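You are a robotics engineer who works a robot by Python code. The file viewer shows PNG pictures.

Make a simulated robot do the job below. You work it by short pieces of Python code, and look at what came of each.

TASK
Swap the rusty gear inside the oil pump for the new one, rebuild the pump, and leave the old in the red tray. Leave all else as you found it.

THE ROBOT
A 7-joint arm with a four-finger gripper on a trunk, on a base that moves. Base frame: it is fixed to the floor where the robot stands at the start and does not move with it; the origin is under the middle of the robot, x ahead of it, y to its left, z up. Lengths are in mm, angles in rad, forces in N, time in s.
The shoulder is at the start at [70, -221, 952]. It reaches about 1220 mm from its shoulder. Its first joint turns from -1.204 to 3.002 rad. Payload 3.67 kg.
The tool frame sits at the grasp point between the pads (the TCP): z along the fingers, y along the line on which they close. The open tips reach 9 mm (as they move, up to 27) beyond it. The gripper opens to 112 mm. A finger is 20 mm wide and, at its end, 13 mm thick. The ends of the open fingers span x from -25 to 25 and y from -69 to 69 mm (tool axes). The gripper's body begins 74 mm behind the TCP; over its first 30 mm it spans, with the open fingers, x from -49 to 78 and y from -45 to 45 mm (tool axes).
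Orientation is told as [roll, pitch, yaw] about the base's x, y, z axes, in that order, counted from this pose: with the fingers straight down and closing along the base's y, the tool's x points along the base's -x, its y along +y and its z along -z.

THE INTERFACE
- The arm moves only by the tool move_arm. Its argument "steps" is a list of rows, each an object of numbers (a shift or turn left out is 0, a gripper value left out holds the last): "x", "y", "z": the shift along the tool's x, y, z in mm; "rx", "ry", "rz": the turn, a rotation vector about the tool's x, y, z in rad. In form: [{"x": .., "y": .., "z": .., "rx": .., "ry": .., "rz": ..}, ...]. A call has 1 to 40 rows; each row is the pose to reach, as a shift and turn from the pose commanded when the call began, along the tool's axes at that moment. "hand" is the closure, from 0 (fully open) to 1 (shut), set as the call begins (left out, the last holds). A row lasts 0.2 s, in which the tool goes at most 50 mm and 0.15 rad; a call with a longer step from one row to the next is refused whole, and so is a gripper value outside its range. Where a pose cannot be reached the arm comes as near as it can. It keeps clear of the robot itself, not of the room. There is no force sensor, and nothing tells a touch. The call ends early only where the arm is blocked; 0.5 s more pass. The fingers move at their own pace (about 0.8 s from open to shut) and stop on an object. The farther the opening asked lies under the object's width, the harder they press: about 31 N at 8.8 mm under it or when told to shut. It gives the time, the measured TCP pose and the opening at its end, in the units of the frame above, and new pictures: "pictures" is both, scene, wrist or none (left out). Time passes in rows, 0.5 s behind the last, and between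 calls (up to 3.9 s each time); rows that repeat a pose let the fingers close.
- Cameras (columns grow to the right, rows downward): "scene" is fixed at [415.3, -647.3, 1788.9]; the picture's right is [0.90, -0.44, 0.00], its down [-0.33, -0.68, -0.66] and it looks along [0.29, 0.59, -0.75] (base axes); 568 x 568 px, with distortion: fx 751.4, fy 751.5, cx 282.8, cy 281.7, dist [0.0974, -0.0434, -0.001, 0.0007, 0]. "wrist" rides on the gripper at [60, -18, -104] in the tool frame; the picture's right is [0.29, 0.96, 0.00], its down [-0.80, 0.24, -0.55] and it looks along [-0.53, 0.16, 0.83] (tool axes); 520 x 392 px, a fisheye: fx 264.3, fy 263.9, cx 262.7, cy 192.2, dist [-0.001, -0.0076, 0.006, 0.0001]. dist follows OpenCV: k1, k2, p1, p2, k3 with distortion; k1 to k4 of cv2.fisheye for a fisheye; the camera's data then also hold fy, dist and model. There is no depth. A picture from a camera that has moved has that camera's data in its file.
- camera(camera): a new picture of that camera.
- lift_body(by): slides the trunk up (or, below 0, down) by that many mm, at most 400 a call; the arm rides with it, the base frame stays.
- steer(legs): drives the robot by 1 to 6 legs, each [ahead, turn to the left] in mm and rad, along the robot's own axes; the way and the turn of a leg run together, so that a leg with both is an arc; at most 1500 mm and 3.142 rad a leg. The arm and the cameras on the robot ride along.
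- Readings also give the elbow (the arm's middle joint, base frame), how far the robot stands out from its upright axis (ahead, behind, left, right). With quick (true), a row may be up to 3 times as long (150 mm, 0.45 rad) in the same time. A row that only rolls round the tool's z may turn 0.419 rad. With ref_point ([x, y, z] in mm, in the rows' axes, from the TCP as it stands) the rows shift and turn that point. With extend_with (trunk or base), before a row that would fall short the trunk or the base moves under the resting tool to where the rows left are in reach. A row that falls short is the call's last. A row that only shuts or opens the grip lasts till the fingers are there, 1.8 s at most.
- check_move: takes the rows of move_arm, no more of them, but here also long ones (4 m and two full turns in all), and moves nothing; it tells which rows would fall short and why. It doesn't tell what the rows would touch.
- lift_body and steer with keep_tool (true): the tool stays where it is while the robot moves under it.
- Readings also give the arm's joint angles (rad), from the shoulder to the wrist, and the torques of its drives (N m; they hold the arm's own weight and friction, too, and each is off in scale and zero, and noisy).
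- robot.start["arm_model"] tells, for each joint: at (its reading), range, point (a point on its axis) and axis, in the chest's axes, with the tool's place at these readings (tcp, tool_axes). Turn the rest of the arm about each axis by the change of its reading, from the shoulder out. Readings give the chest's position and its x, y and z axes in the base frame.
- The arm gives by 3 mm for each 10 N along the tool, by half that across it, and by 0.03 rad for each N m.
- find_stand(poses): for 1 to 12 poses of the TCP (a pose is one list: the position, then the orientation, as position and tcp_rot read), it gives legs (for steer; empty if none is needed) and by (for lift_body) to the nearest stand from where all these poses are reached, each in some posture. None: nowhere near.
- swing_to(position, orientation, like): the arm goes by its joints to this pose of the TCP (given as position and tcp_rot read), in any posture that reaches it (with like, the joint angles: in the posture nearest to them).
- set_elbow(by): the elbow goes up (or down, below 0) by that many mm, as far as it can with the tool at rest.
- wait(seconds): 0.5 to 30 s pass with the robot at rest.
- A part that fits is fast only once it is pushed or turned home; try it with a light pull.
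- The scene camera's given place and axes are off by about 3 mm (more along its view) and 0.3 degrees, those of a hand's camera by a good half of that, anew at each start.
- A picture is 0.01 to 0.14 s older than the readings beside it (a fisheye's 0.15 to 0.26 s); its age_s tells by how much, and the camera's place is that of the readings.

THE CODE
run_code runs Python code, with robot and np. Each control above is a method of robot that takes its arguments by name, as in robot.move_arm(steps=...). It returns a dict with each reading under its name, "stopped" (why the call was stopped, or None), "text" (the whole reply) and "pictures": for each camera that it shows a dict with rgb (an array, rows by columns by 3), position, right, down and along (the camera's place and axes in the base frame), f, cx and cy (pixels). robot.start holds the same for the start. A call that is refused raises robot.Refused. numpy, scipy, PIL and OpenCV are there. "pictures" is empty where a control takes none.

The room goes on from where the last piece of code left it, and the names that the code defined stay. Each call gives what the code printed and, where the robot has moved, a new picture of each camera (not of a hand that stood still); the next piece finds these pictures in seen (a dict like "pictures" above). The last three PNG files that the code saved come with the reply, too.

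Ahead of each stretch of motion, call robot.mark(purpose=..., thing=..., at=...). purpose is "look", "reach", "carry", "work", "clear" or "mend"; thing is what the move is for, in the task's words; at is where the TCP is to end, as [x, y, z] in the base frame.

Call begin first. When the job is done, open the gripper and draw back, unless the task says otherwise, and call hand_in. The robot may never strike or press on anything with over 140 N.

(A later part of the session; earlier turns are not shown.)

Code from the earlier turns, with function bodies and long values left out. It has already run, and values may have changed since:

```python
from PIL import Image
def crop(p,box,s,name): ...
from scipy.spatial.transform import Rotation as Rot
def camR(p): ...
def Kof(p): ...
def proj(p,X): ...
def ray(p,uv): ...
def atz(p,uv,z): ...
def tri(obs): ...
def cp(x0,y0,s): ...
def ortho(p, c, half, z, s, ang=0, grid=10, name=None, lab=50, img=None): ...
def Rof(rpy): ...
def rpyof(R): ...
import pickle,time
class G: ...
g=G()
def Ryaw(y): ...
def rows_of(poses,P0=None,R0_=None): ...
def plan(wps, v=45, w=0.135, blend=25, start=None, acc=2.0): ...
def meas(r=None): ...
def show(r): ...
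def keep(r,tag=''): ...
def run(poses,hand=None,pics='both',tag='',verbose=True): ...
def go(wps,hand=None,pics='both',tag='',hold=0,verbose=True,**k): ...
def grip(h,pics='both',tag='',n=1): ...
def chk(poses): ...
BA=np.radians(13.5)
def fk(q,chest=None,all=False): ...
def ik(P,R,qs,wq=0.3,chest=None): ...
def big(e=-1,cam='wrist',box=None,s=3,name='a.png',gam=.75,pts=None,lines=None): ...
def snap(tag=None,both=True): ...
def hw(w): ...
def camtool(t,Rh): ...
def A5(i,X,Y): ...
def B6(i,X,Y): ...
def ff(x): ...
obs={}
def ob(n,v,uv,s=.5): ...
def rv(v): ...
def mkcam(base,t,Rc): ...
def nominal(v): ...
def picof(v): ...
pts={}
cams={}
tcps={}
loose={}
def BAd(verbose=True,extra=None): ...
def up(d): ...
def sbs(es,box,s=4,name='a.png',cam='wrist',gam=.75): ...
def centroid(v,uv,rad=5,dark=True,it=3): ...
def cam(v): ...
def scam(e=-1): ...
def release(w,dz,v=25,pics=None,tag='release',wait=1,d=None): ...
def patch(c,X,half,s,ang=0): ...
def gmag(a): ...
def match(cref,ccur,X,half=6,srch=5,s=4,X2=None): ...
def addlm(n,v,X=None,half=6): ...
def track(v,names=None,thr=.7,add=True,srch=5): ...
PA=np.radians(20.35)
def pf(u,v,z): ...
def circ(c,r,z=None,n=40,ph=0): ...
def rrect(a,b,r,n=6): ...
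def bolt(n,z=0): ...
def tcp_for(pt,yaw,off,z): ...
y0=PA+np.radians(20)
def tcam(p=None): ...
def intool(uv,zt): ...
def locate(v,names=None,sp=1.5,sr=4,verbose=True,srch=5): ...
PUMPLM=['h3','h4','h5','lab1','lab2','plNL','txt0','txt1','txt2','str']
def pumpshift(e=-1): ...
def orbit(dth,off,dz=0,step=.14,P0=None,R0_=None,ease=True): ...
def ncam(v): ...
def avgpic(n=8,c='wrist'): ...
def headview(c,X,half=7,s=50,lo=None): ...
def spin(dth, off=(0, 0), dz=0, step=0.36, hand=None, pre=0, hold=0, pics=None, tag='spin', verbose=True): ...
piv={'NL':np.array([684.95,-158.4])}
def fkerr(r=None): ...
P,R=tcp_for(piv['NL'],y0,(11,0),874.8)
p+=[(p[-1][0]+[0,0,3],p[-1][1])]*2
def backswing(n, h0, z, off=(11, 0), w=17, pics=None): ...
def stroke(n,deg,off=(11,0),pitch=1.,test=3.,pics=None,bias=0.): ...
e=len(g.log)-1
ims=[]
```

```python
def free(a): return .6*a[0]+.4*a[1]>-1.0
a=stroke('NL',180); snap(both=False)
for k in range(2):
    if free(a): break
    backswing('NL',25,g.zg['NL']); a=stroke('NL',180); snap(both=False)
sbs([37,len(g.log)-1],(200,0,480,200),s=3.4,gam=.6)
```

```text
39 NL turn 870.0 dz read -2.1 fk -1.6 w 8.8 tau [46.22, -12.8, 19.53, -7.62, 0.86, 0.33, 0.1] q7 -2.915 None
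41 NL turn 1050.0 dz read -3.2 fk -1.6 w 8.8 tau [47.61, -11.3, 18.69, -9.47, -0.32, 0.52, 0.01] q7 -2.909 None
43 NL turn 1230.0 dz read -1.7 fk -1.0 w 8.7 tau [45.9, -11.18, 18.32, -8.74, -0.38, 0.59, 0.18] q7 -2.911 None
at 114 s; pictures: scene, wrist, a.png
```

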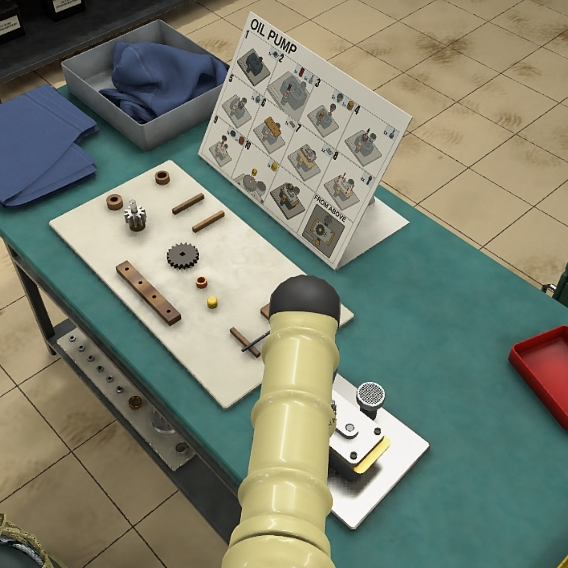

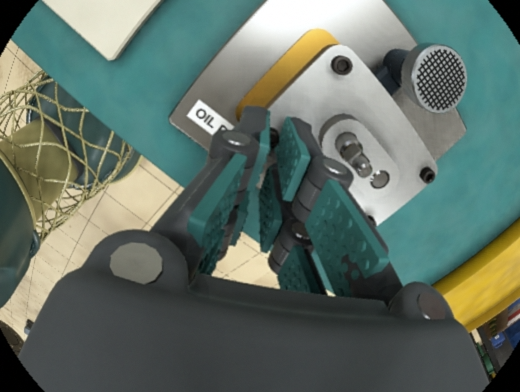

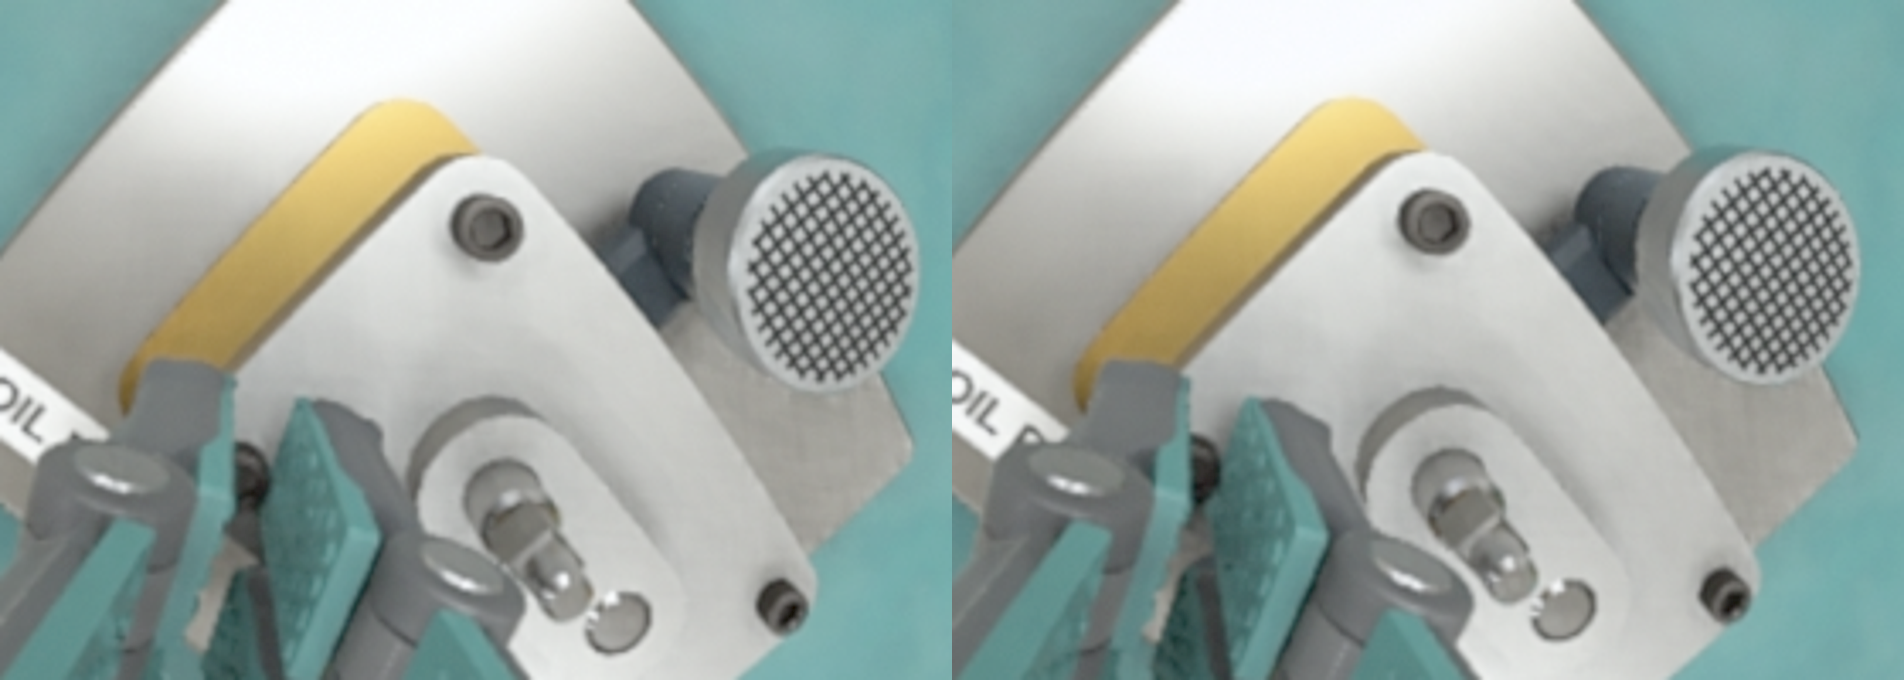

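```python
X=atz(cam(26),cp(50,0,5)(207,617),pts['str'][2]); addlm('str',26,half=16)
addlm('bFL',27,half=6.5); addlm('idler',27,half=7.5)
REV=['str','bFL','idler','lab1','lab2','plNL','txt0','txt1']
for v in(28,30,33,35,37,39,41,43):
    d=locate(v,REV,sp=3,sr=8,srch=7); print('   z',round(tcps[v][0][2],2),'cmd',nominal(v)[0][2].round(2),list(track(v,REV,add=False)))
sbs([33,37,39,41,43],(255,115,295,165),s=9,gam=.5)
```

```text
loc 28 d [ 3.3   1.47  1.18 -0.36 97.29 -7.8 ] n 3 res 0.35
   z 881.18 cmd 880.0 ['bFL', 'idler', 'lab2']
loc 30 d [-0.45  0.13  0.56 -0.04 -0.36 -2.41] n 2 res 0.05
   z 876.56 cmd 876.0 ['bFL', 'idler']
loc 33 d [-0.2  -0.7  -3.53 -0.86  1.35 -1.81] n 5 res 1.01
   z 874.77 cmd 878.3 ['bFL', 'idler', 'lab1', 'lab2', 'plNL', 'txt0']
loc 35 d [-0.14 -0.58 -3.86 -1.32  3.15  1.98] n 5 res 0.95
   z 874.84 cmd 878.7 ['bFL', 'idler', 'lab1', 'lab2', 'plNL', 'txt0']
loc 37 d [-0.08 -0.12 -4.57 -0.07 -0.53 -4.39] n 5 res 0.86
   z 874.63 cmd 879.2 ['bFL', 'idler', 'lab1', 'lab2', 'plNL', 'txt0']
loc 39 d [-0.11 -0.6  -3.51 -1.33  3.05  2.75] n 5 res 0.82
   z 876.19 cmd 879.7 ['bFL', 'idler', 'lab1', 'lab2', 'plNL', 'txt0']
loc 41 d [-0.73 -0.85 -3.93 -0.74  0.17 -3.32] n 5 res 0.94
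   z 876.27 cmd 880.2 ['bFL', 'idler', 'lab1', 'lab2', 'plNL', 'txt0']
loc 43 d [-0.29 -0.63 -2.75 -0.83 -0.52 -4.08] n 5 res 0.91
   z 877.95 cmd 880.7 ['bFL', 'idler', 'lab1', 'lab2', 'plNL', 'txt0']
at 114 s; pictures: a.png
```

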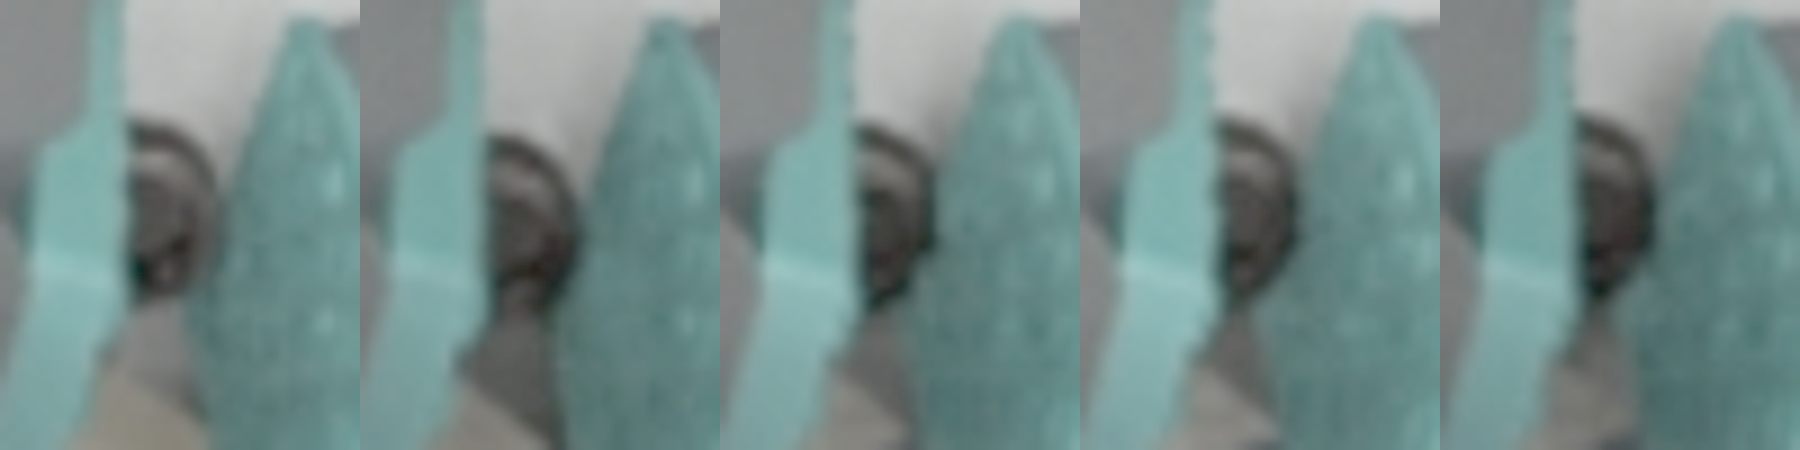

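```python
def settle(t=.5,both=False):
    r=robot.wait(seconds=t); keep(r,'settle'); snap(both=both); return len(g.log)-1
e=settle(); show(g.last); locate(e,REV,sp=3,sr=8,srch=7);
```

```text
t 114.7 P [ 677.6 -167.3  879. ] err [ 0.38 -1.07 -1.7 ] rerr(mrad) [-3.55  2.1  -1.91] w 8.7 stop None 
   q [2.215, 0.752, 1.056, 1.934, -1.155, -1.384, -2.909] tau [44.86, -11.19, 18.71, -8.59, -0.35, 0.82, 0.18] chest z 950.6
loc 44 d [-0.2  -0.66 -2.66 -1.03  1.81  0.76] n 5 res 0.86
at 115 s; pictures: scene, wrist
```

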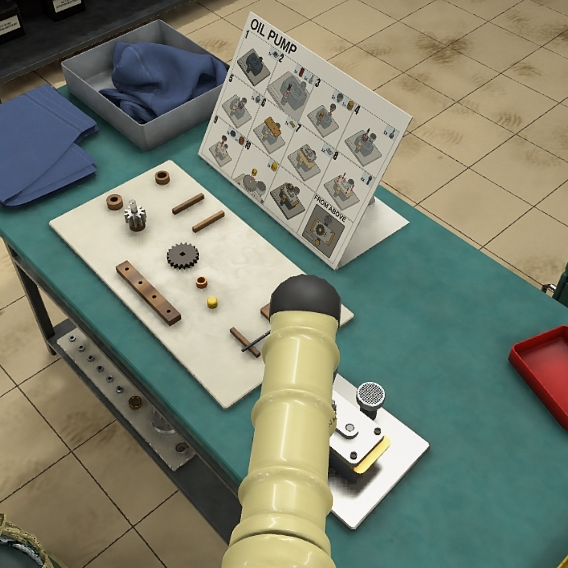

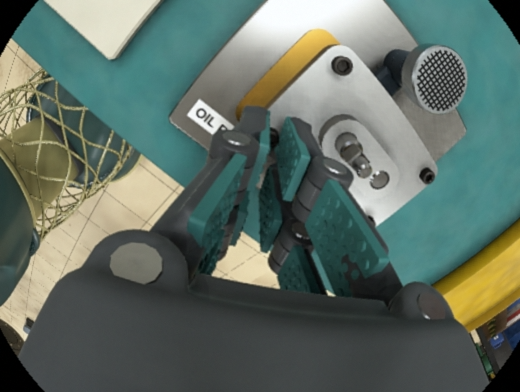

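```python
r=run([(up(2.5),g.R)]*2,None,None,'pull NL'); snap(both=False); locate(len(g.log)-1,REV,sp=3,sr=8,srch=7); print(fkerr())
sbs([44,45],(255,115,295,165),s=12,gam=.5)
```

```text
[45] pull NL t 115.2 P [ 677.7 -167.2  879.1] err [ 0.48 -0.97 -4.1 ] rerr(mrad) [-2.84  2.82 -2.91] w 8.7 stop None 
   q [2.215, 0.75, 1.056, 1.934, -1.152, -1.386, -2.911] tau [49.12, -11.81, 19.47, -10.23, -0.49, 0.64, 0.11] chest z 950.5
loc 45 d [-0.21 -0.67 -5.22 -1.15  2.05  0.97] n 5 res 0.82
[ 0.18 -0.4  -3.94]
at 115 s; pictures: scene, wrist, a.png
```

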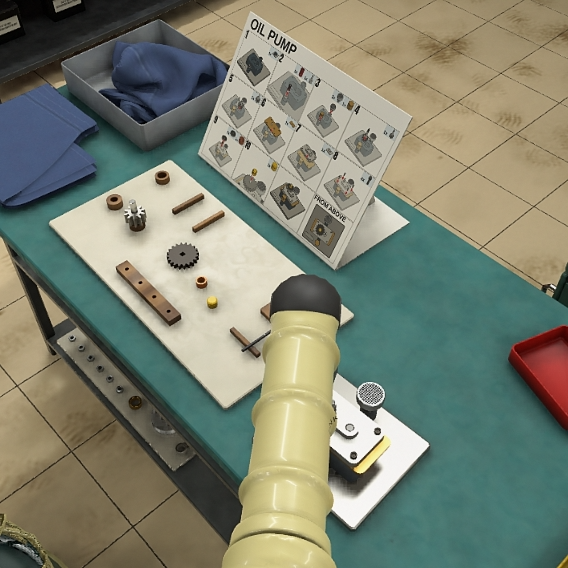

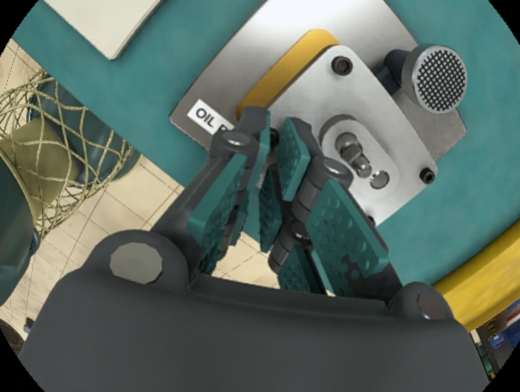

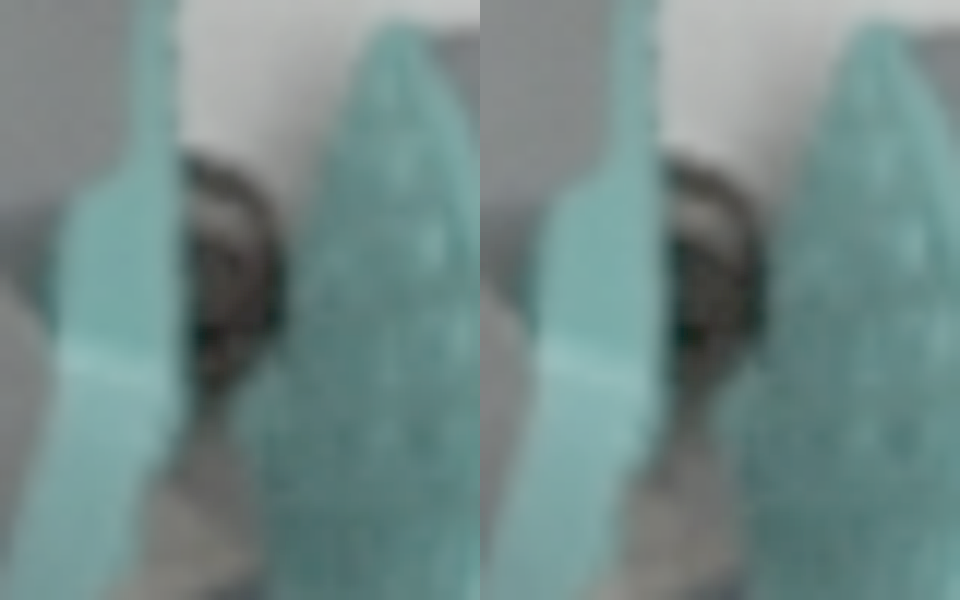

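```python
def held_z():
    snap(both=False); d=locate(len(g.log)-1,REV,sp=3,sr=8,srch=7,verbose=False); print('    pic dz %.2f'%d[2]); return d[2]
g.zg['NL']-=1.2
t0=time.time()
for k in range(4):
    backswing('NL',25,g.zg['NL']); a=stroke('NL',180,test=3.5); z=held_z()
    if z>-2.2 and free(a): break
print(time.time()-t0)
sbs([43,len(g.log)-1],(255,115,295,165),s=12,gam=.5)
```

```text
47 NL turn 1410.0 dz read -2.8 fk -2.8 w 8.8 tau [43.61, -10.77, 17.65, -6.3, 0.47, -0.33, 0.19] q7 -2.908 None
    pic dz -3.44
49 NL turn 1590.0 dz read 0.4 fk 1.1 w 10.1 tau [42.97, -12.95, 16.43, -8.04, 0.14, 0.15, 0.15] q7 -2.909 None
    pic dz -0.76
83.31562042236328
at 137 s; pictures: scene, wrist, a.png
```

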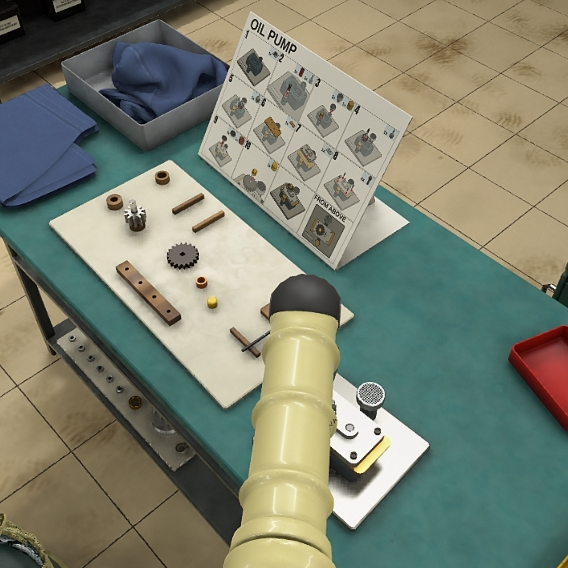

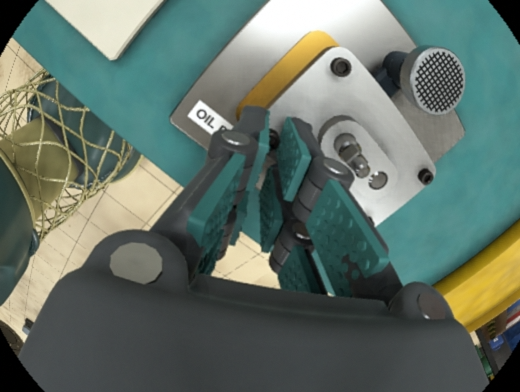

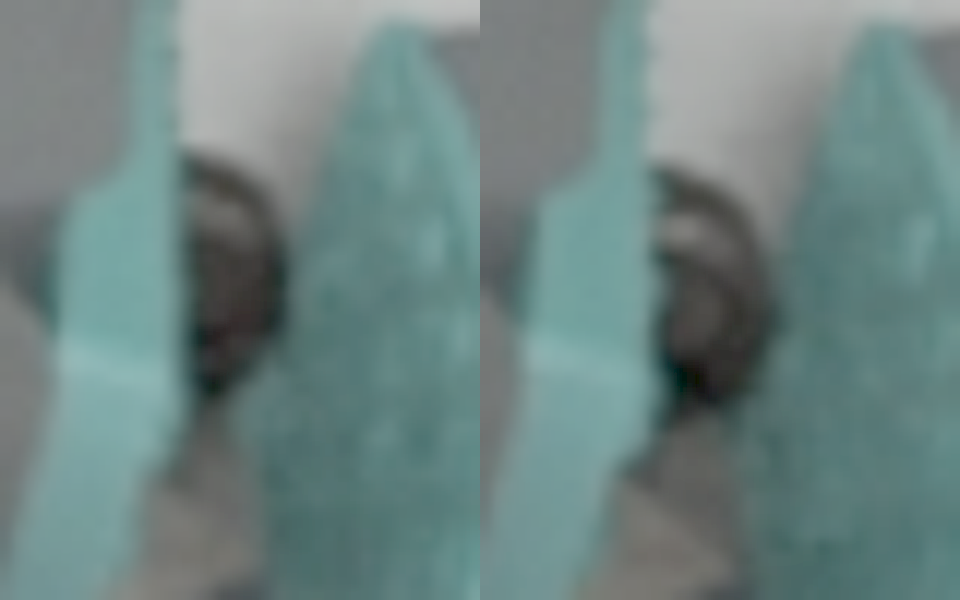

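```python
YB=BA+np.pi
Ph,Rh=tcp_for(pts['hole1'],YB,(12,0),862)
robot.mark(purpose='carry',thing='near left cover bolt',at=[Ph[0],Ph[1],832])
r=go([(up(22),None,8),(up(50),None,30),(Ph+[10,-50,45],Rh),(Ph,Rh,25)],tag='bolt over hole1',hold=1,pics=None); snap()
big(box=(200,60,340,200),s=8,gam=.6); big(cam='scene',box=(270,360,410,500),s=6,name='b.png');
```

```text
[50] bolt over hole1 t 140.2 P [573.7 140.2 860.9] err [ 0.22 -0.44 -1.1 ] rerr(mrad) [ 0.2  -5.1   2.97] w 10.1 stop None 
   q [2.241, 0.211, 1.134, 1.923, -1.0, -1.148, -1.941] tau [43.51, 4.32, 12.82, -10.16, -0.2, 0.18, 0.22] chest z 952.4
at 140 s; pictures: scene, wrist, a.png, b.png
```

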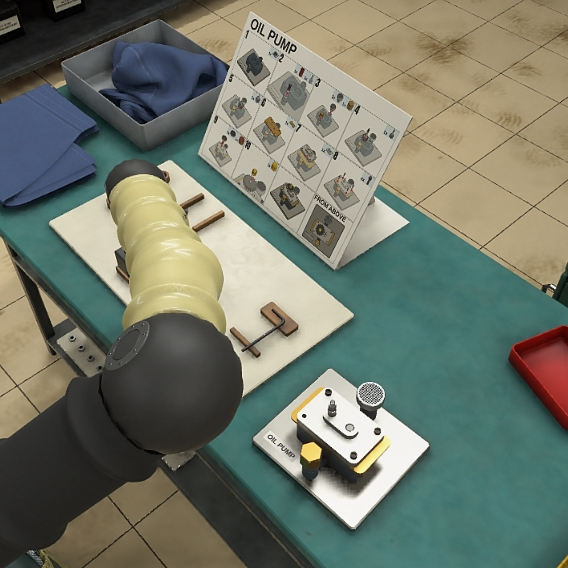

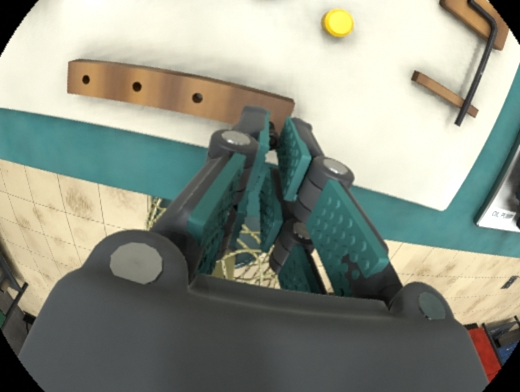

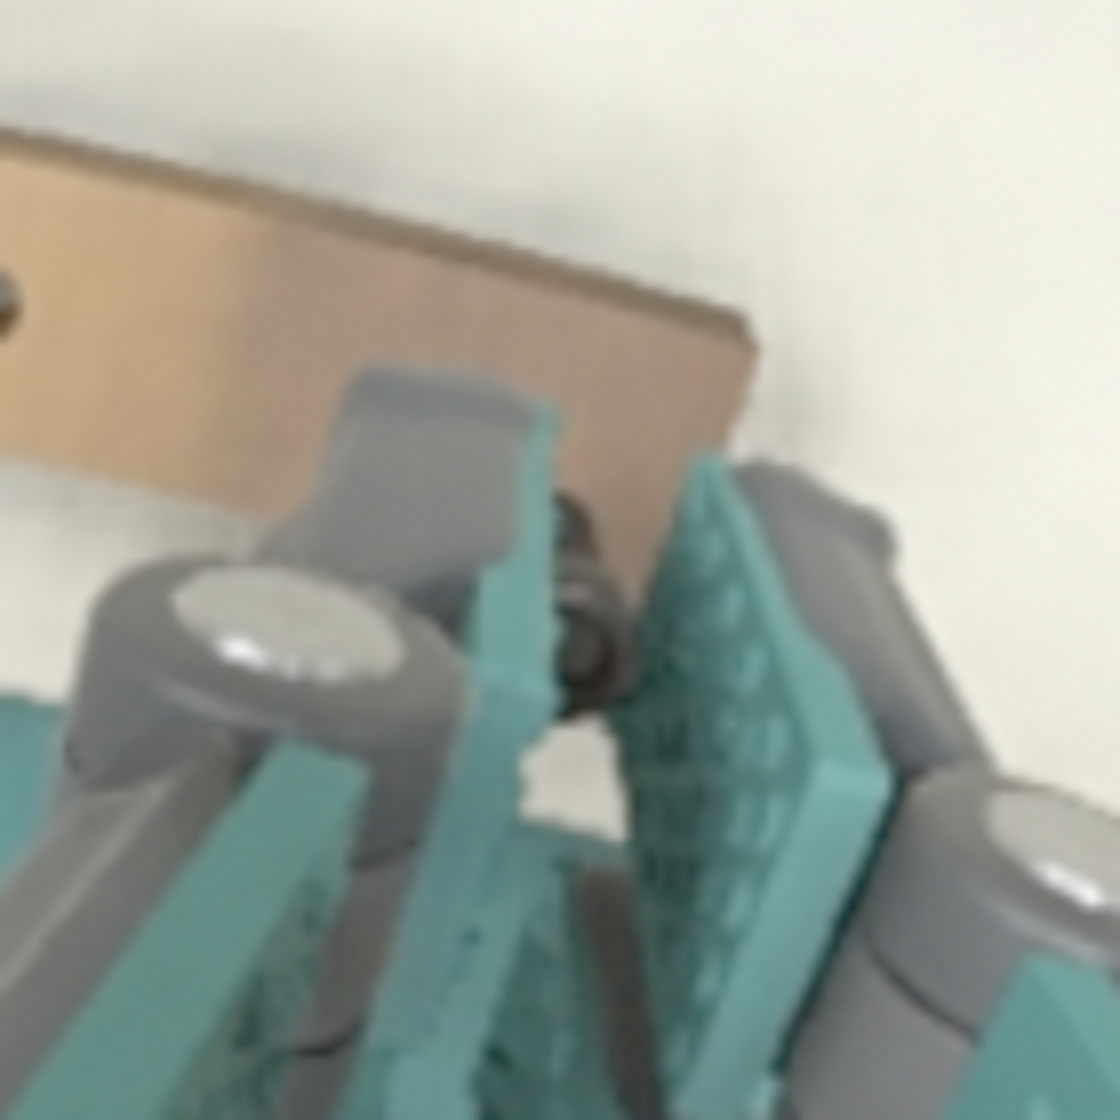

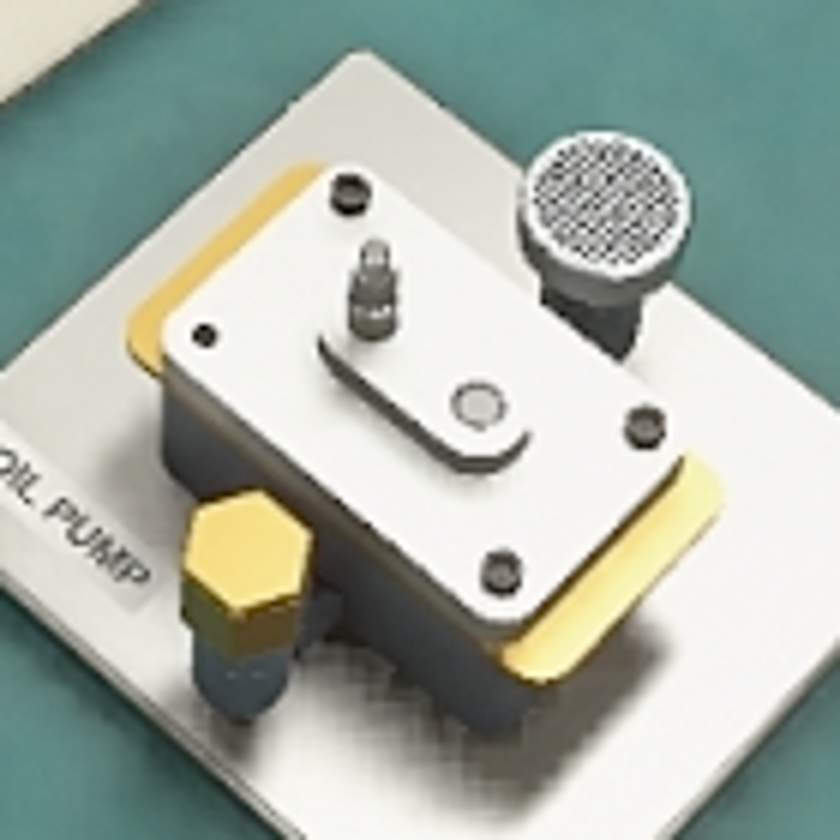

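```python
addlm('capm',14,half=11)
MATLM=['hole1','hole2','hole3','hole4','keyend','keyshort','capm']
d=locate(50,MATLM,sr=8); print(track(50,MATLM,add=False))
def boltlines(x,y,zt,L=16,tx=0,ty=0):
    f=lambda z,r: circ((x+tx*(z-zt),y+ty*(z-zt),z),r)
    return [f(zt,5),f(zt+6,5),f(zt+6+L,3),f(zt,2.9)]
def boltview(e,x,y,zt,L=16,box=(255,110,295,160),s=20,name='a.png',extra=[],tx=0,ty=0):
    c=tcam(picof(e)); Image.fromarray(np.hstack([big(c,box=box,s=s,gam=.5,name=None),big(c,box=box,s=s,gam=.5,name=None,lines=boltlines(x,y,zt,L,tx,ty)+extra)])).save(name)
def totool(e,X): P,R=tcps[e]; return (np.asarray(X)-P)@R
print(totool(50,pts['hole1']))
boltview(50,11.5,-.3,17,extra=[totool(50,circ(pts['hole1'],3.5))])
```

```text
loc 50 d [-0.67 -3.62 -0.59 -4.85  0.65  3.25] n 1 res 0.11
{'hole2': (array([196.95,  97.66]), 0.8757680058479309), 'hole3': (array([136.58,  86.27]), 0.9722852110862732), 'hole4': (array([85.62, 79.16]), 0.9605340361595154), 'keyend': (array([456.22, 124.37]), 0.8497085571289062)}
[13.71 -3.64 54.5 ]
at 140 s; pictures: a.png
```

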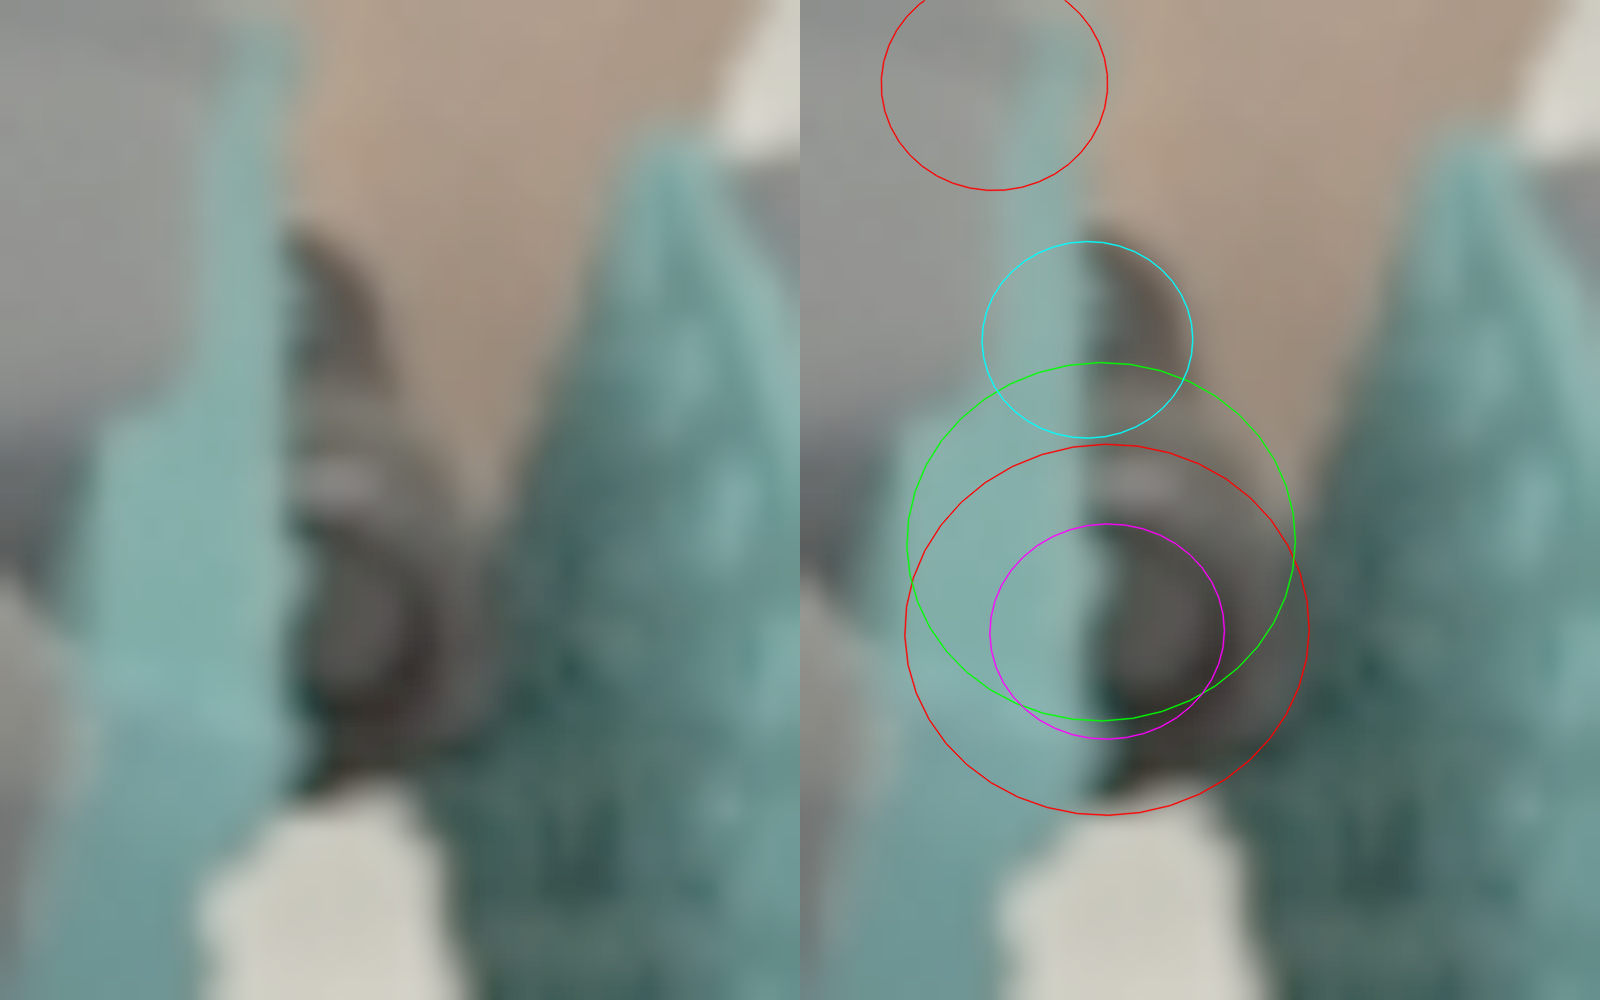

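```python
o=track(50,MATLM,add=True,srch=6); print(o.keys())
ob('capm',50,(338.5,22.5),1.); ob('matNR',50,(444,209.5),.8)
for v in(30,33,44): print(v,track(v,REV,add=True,srch=4).keys())
loose.update({33:6,44:5,30:1.5,50:2,27:8})
BAd(False)
print('he',g.xf,'dR',Rot.from_matrix(g.dR).as_rotvec()*1000)
for v in (1,5,9,14,19,21,22,26,30,33,44,50): print(v,tcps[v][0]-nominal(v)[0],Rot.from_matrix(tcps[v][1]@(g.dR@nominal(v)[1]).T).as_rotvec()*1000)
for n in('bNL','bNR','bFR','bFL','idler','stub','str','keyend','keyshort','matNR','capm','hole1','hole2','hole3','hole4','lab1'): print(n,pts[n],' '.join('%s:%.1f'%(v,np.linalg.norm(proj(cams[v],pts[n])-uv)) for v,uv,_ in obs[n]))
print(totool(50,pts['hole1']))
big(cam(50),box=(50,0,520,220),s=3.5,lines=[circ(pts[n],3.5) for n in('hole1','hole2','hole3','hole4','capm','keyend')]);
```

```text
dict_keys(['hole2', 'hole3', 'hole4', 'keyend'])
30 dict_keys(['bFL', 'idler'])
33 dict_keys(['bFL', 'idler', 'lab1', 'lab2', 'plNL', 'txt0'])
44 dict_keys(['bFL', 'idler', 'lab1', 'lab2', 'plNL', 'txt0'])
he [  57.97  -18.28 -104.3    -0.93    2.9    -2.02    4.84   21.47   22.54   24.73    5.21    0.36    0.73    0.48] dR [-2.94  0.55  1.26]
1 [-0.13 -0.59 -0.09] [-5.05 -2.46 -1.62]
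5 [0.35 0.2  0.36] [1.91 1.44 1.84]
9 [-0.4  -0.55 -0.43] [1.49 0.25 0.98]
14 [-0.24  0.11 -0.86] [-1.86 -1.1  -0.42]
19 [0.59 1.08 3.22] [-1.28  0.78 -0.83]
21 [ 0.04  1.03 -0.64] [-0.3   0.38 -0.76]
22 [ 0.38  0.97 -0.3 ] [ 0.91  0.44 -0.26]
26 [ 0.82  0.01 -0.86] [-1.83 -6.61 -3.47]
30 [0.14 0.19 0.12] [-0.02 -0.28 -0.23]
33 [ 0.54  0.4  -3.1 ] [-2.9   2.74 -6.41]
44 [ 0.65  0.24 -2.32] [-0.36  5.   -4.4 ]
50 [ 0.6  -3.97  0.82] [-1.96 -1.12  1.75]
bNL [ 685.23 -157.64  854.44] 1:0.6 0:0.4 3:0.9 15:0.5 9:0.1 17:0.7 11:0.2 23:0.2 21:0.1 22:0.3
bNR [ 716.74 -243.81  856.23] 1:0.1 0:0.6 3:0.7 15:0.6 9:0.1 17:0.7 11:1.0 27:0.2
bFR [ 764.79 -224.89  857.78] 0:2.3 27:0.2 26:0.3
bFL [ 733.86 -139.8   855.32] 15:1.0 27:0.2 26:0.4 30:0.0 33:0.1 44:0.2
idler [ 731.05 -207.23  860.71] 0:0.3 s:0.3 st:0.4 27:0.1 26:0.1 21:0.2 22:0.4 23:0.1 30:0.0 33:0.1 44:0.2
stub [ 719.59 -175.99  891.02] 9:0.7 s:0.8 11:0.2 15:0.4 27:0.1 26:0.4
str [ 788.82 -168.65  851.02] 0:0.4 s:0.8 st:0.7 26:0.2
keyend [663.29  15.97 804.89] 1:1.1 s:0.5 5:0.1 0:0.3 2:0.1 3:0.0 6:0.1 7:0.1 8:0.1 15:0.2 27:0.4 50:0.1
keyshort [743.77  71.33 804.1 ] 5:0.1 s:0.0 6:0.1 7:0.1 8:0.2 14:0.1 19:0.0
matNR [600.17 -62.48 790.8 ] 1:0.4 0:0.8 s:1.6 3:1.0 27:1.5 50:0.3
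capm [660.48 135.01 804.42] 14:0.3 8:0.2 9:2.5 50:1.5
hole1 [585.44 143.99 806.4 ] 1:0.2 0:0.3 5:0.1 s:0.2 6:0.0 7:0.0 8:0.1
hole2 [574.64 184.61 806.19] 1:0.7 0:0.5 5:0.1 s:0.2 6:0.1 7:0.1 8:0.1 15:0.1 19:0.0 50:0.1
hole3 [564.   225.05 806.27] 5:0.0 s:0.1 6:0.0 7:0.0 8:0.1 19:0.0 50:0.1
hole4 [553.43 265.27 806.45] 5:0.1 s:0.2 8:0.2 13:0.0 14:0.1 19:0.0 50:0.1
lab1 [ 629.43 -133.96  795.16] 1:0.1 s:0.3 0:0.3 2:0.1 3:0.1 9:0.2 15:0.2 11:0.2 16:0.1 17:0.2 21:0.1 22:0.1 23:0.2 25:0.1 26:0.1 33:0.2 44:0.1
[12.8  -4.71 56.38]
at 140 s; pictures: a.png
```

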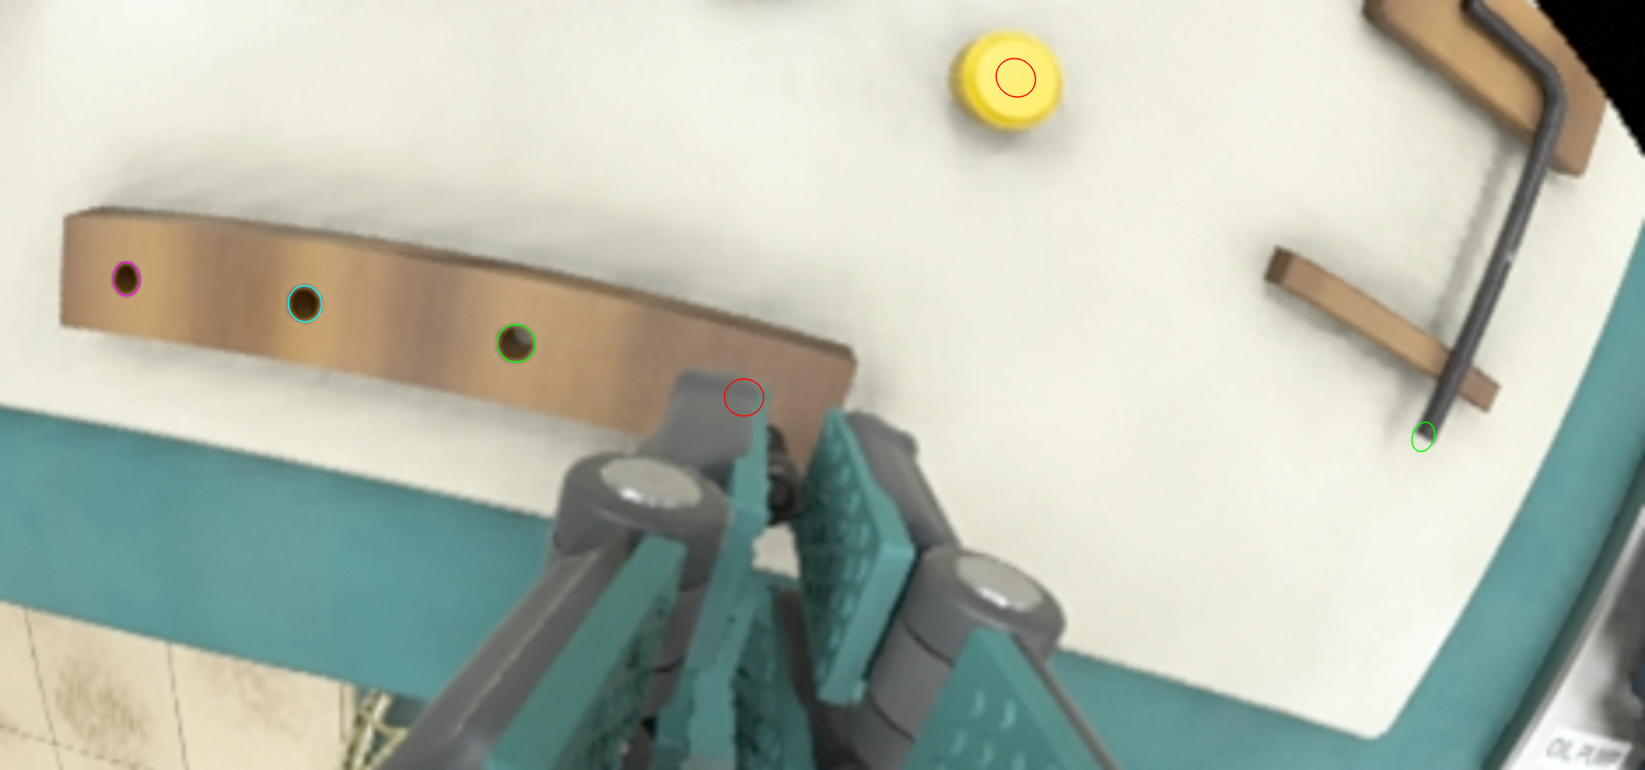

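```python
e=settle(); show(g.last); d=locate(e,MATLM,sr=6,sp=3,srch=8); d=locate(e,MATLM,sr=6,sp=3,srch=10); print(totool(e,pts['hole1']), picof(e)['age_s'],picof(50)['age_s'])
```

```text
t 140.7 P [574.  139.9 860.8] err [ 0.52 -0.74 -1.2 ] rerr(mrad) [ 1.17 -4.86  2.97] w 10.1 stop None 
   q [2.241, 0.213, 1.134, 1.923, -1.0, -1.148, -1.943] tau [43.15, 3.21, 13.37, -9.49, 0.27, 0.0, 0.09] chest z 952.4
loc 51 d [ 0.33 -0.22 -1.45  0.73  0.33  2.57] n 4 res 0.07
loc 51 d [ 0.33 -0.22 -1.45  0.73  0.33  2.57] n 4 res 0.07
[12.22 -0.82 54.13] 0.245 0.236
at 141 s; pictures: scene, wrist
```

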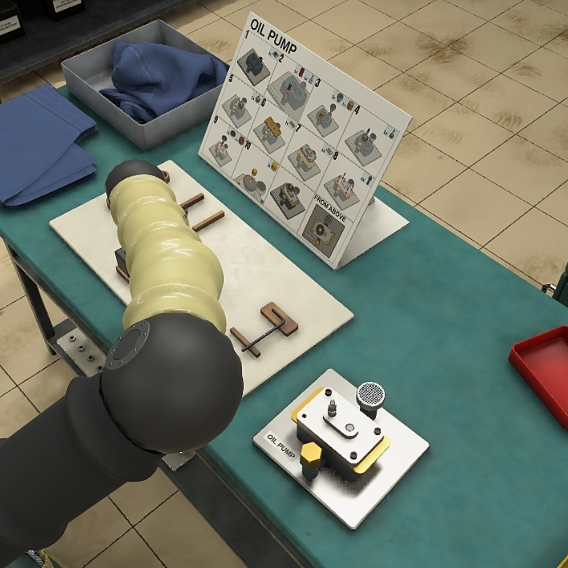

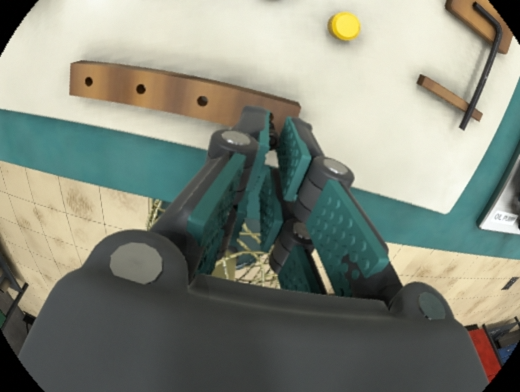

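```python
loose[50]=15
def aim(e,X,inhand):
    # commanded xy that puts the in-hand point over X, from the located view e
    P,R=tcps[e]; a=P+R@np.array(inhand,float); return nominal(e)[0][:2]+(np.array(X)[:2]-a[:2])
def vert(e,X,inhand):
    # as aim, but for a move straight down from there
    return aim(e,X,inhand)
xy=aim(51,pts['hole1'],(11.6,-.3,39)); print(xy-g.P[:2])
zin=806.4+39+1.2
r=go([([*xy,zin+3],None,8),([*xy,zin-3],None,3)],tag='bolt into hole1',pics=None); e=settle(); show(g.last); d=locate(e,MATLM,sr=6,sp=3); print(totool(e,pts['hole1']))
boltview(e,11.6,-.3,17,extra=[totool(e,circ(pts['hole1'],3.3))])
```

```text
[0.47 0.62]
[52] bolt into hole1 t 142.1 P [573.9 139.4 843.3] err [-0.05 -1.85 -0.3 ] rerr(mrad) [ 1.17 -4.86  2.97] w 10.1 stop None 
   q [2.229, 0.202, 1.117, 1.93, -1.018, -1.122, -1.932] tau [41.6, 4.16, 13.27, -7.76, -0.1, 0.16, 0.25] chest z 952.4
t 142.6 P [573.9 139.5 843.5] err [-0.05 -1.75 -0.1 ] rerr(mrad) [ 1.17 -4.86  2.97] w 10.1 stop None 
   q [2.229, 0.202, 1.117, 1.93, -1.018, -1.122, -1.932] tau [43.18, 4.27, 13.09, -9.39, 0.1, 0.22, 0.2] chest z 952.4
loc 53 d [-0.1   0.03 -0.36 -0.74 -0.44  3.17] n 4 res 0.14
[11.94 -0.   36.82]
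at 143 s; pictures: scene, wrist, a.png
```

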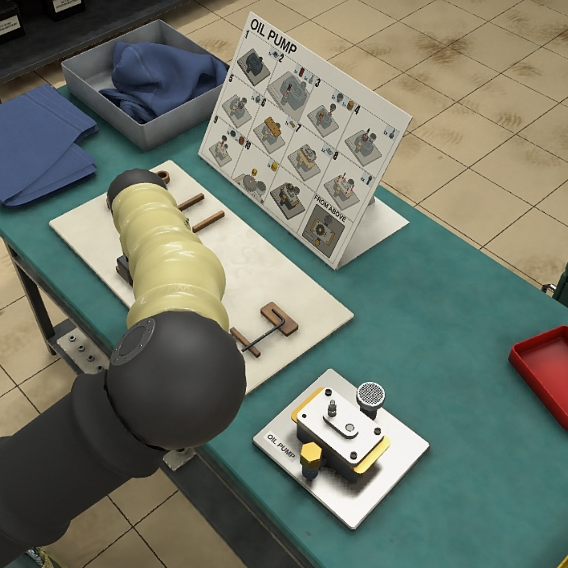

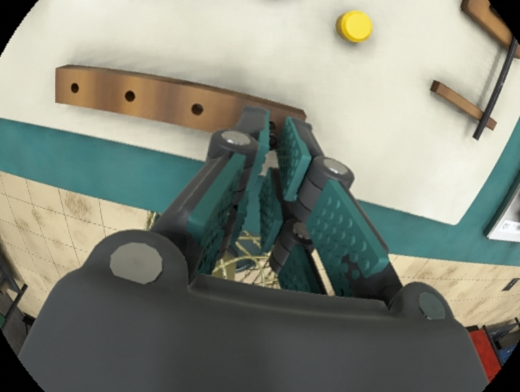

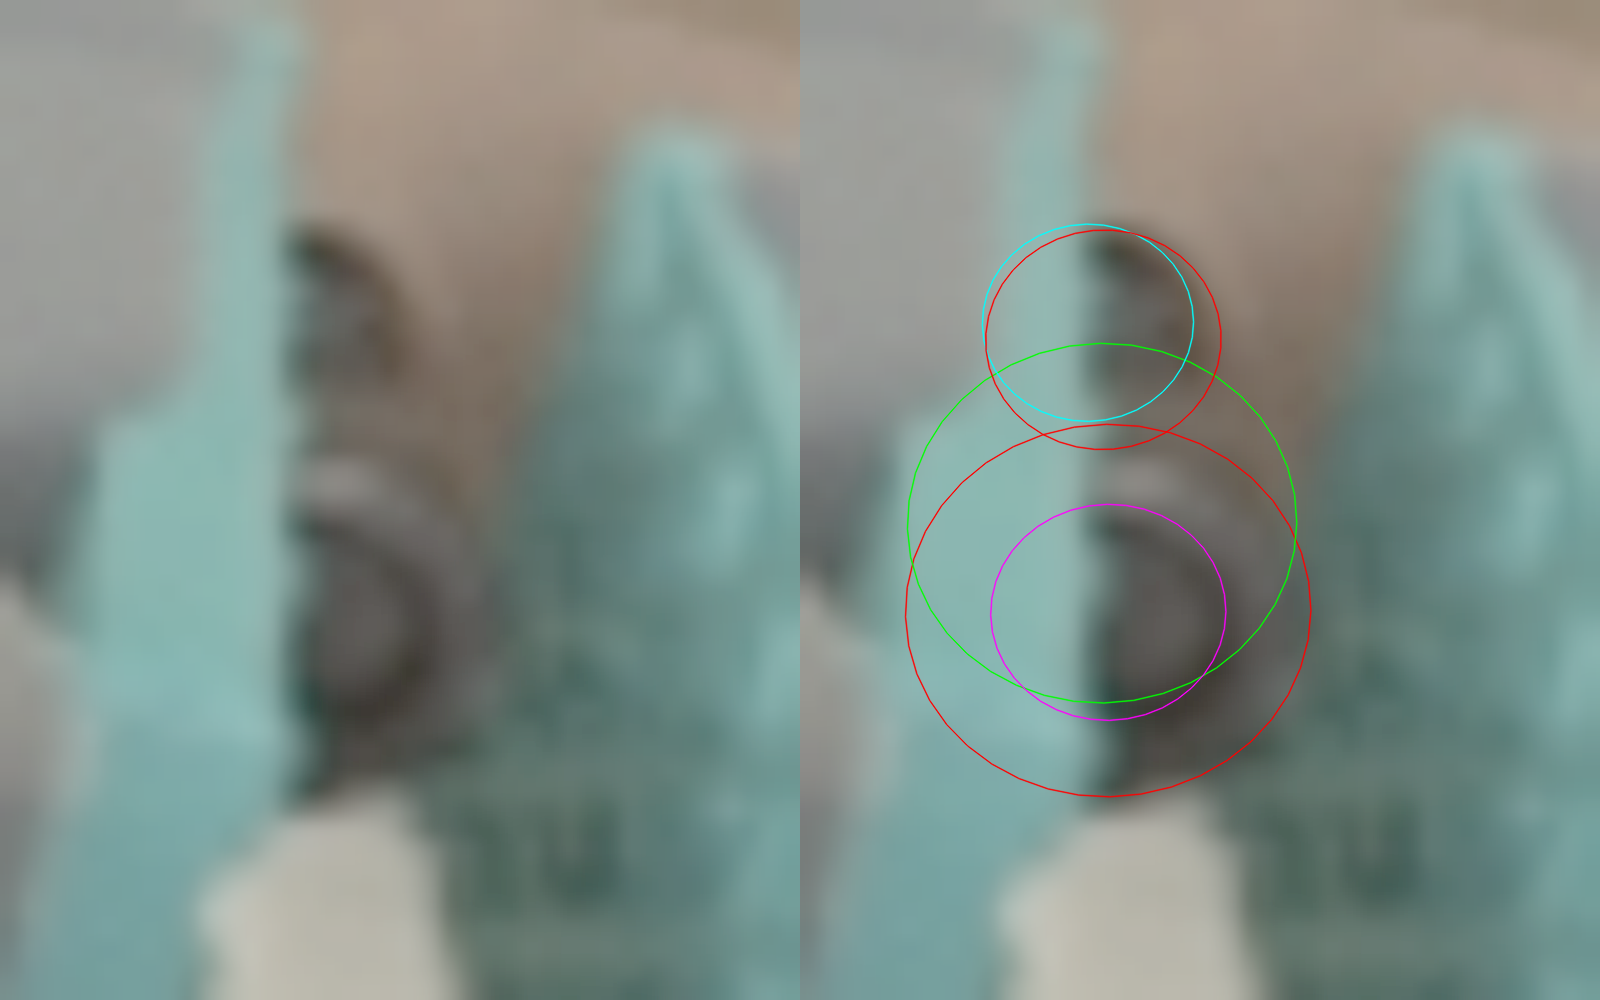

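```python
xy=aim(53,pts['hole1'],(11.3,-.3,37))
r=go([([*xy,843],None,1),([*xy,838],None,3)],tag='bolt into hole1',pics=None,acc=1); e=settle(); show(g.last); d=locate(e,MATLM,sr=6,sp=3); print(totool(e,pts['hole1']))
boltview(e,11.3,-.3,17,extra=[totool(e,circ(pts['hole1'],3.3))])
```

```text
[54] bolt into hole1 t 143.7 P [575.8 139.3 837.4] err [ 1.16 -1.82 -0.6 ] rerr(mrad) [ 1.17 -4.86  2.97] w 10.1 stop None 
   q [2.224, 0.199, 1.11, 1.932, -1.023, -1.115, -1.93] tau [43.74, 2.73, 12.71, -9.35, 0.1, 0.17, 0.23] chest z 952.4
t 144.2 P [575.9 139.4 837.5] err [ 1.26 -1.72 -0.5 ] rerr(mrad) [ 1.17 -4.86  2.97] w 10.1 stop None 
   q [2.224, 0.199, 1.11, 1.932, -1.023, -1.115, -1.93] tau [44.19, 4.07, 14.03, -9.4, 0.16, 0.13, 0.16] chest z 952.4
loc 55 d [ 0.48  0.27 -0.85  0.3   0.04  4.48] n 3 res 0.21
[10.68 -0.14 30.73]
at 144 s; pictures: scene, wrist, a.png
```

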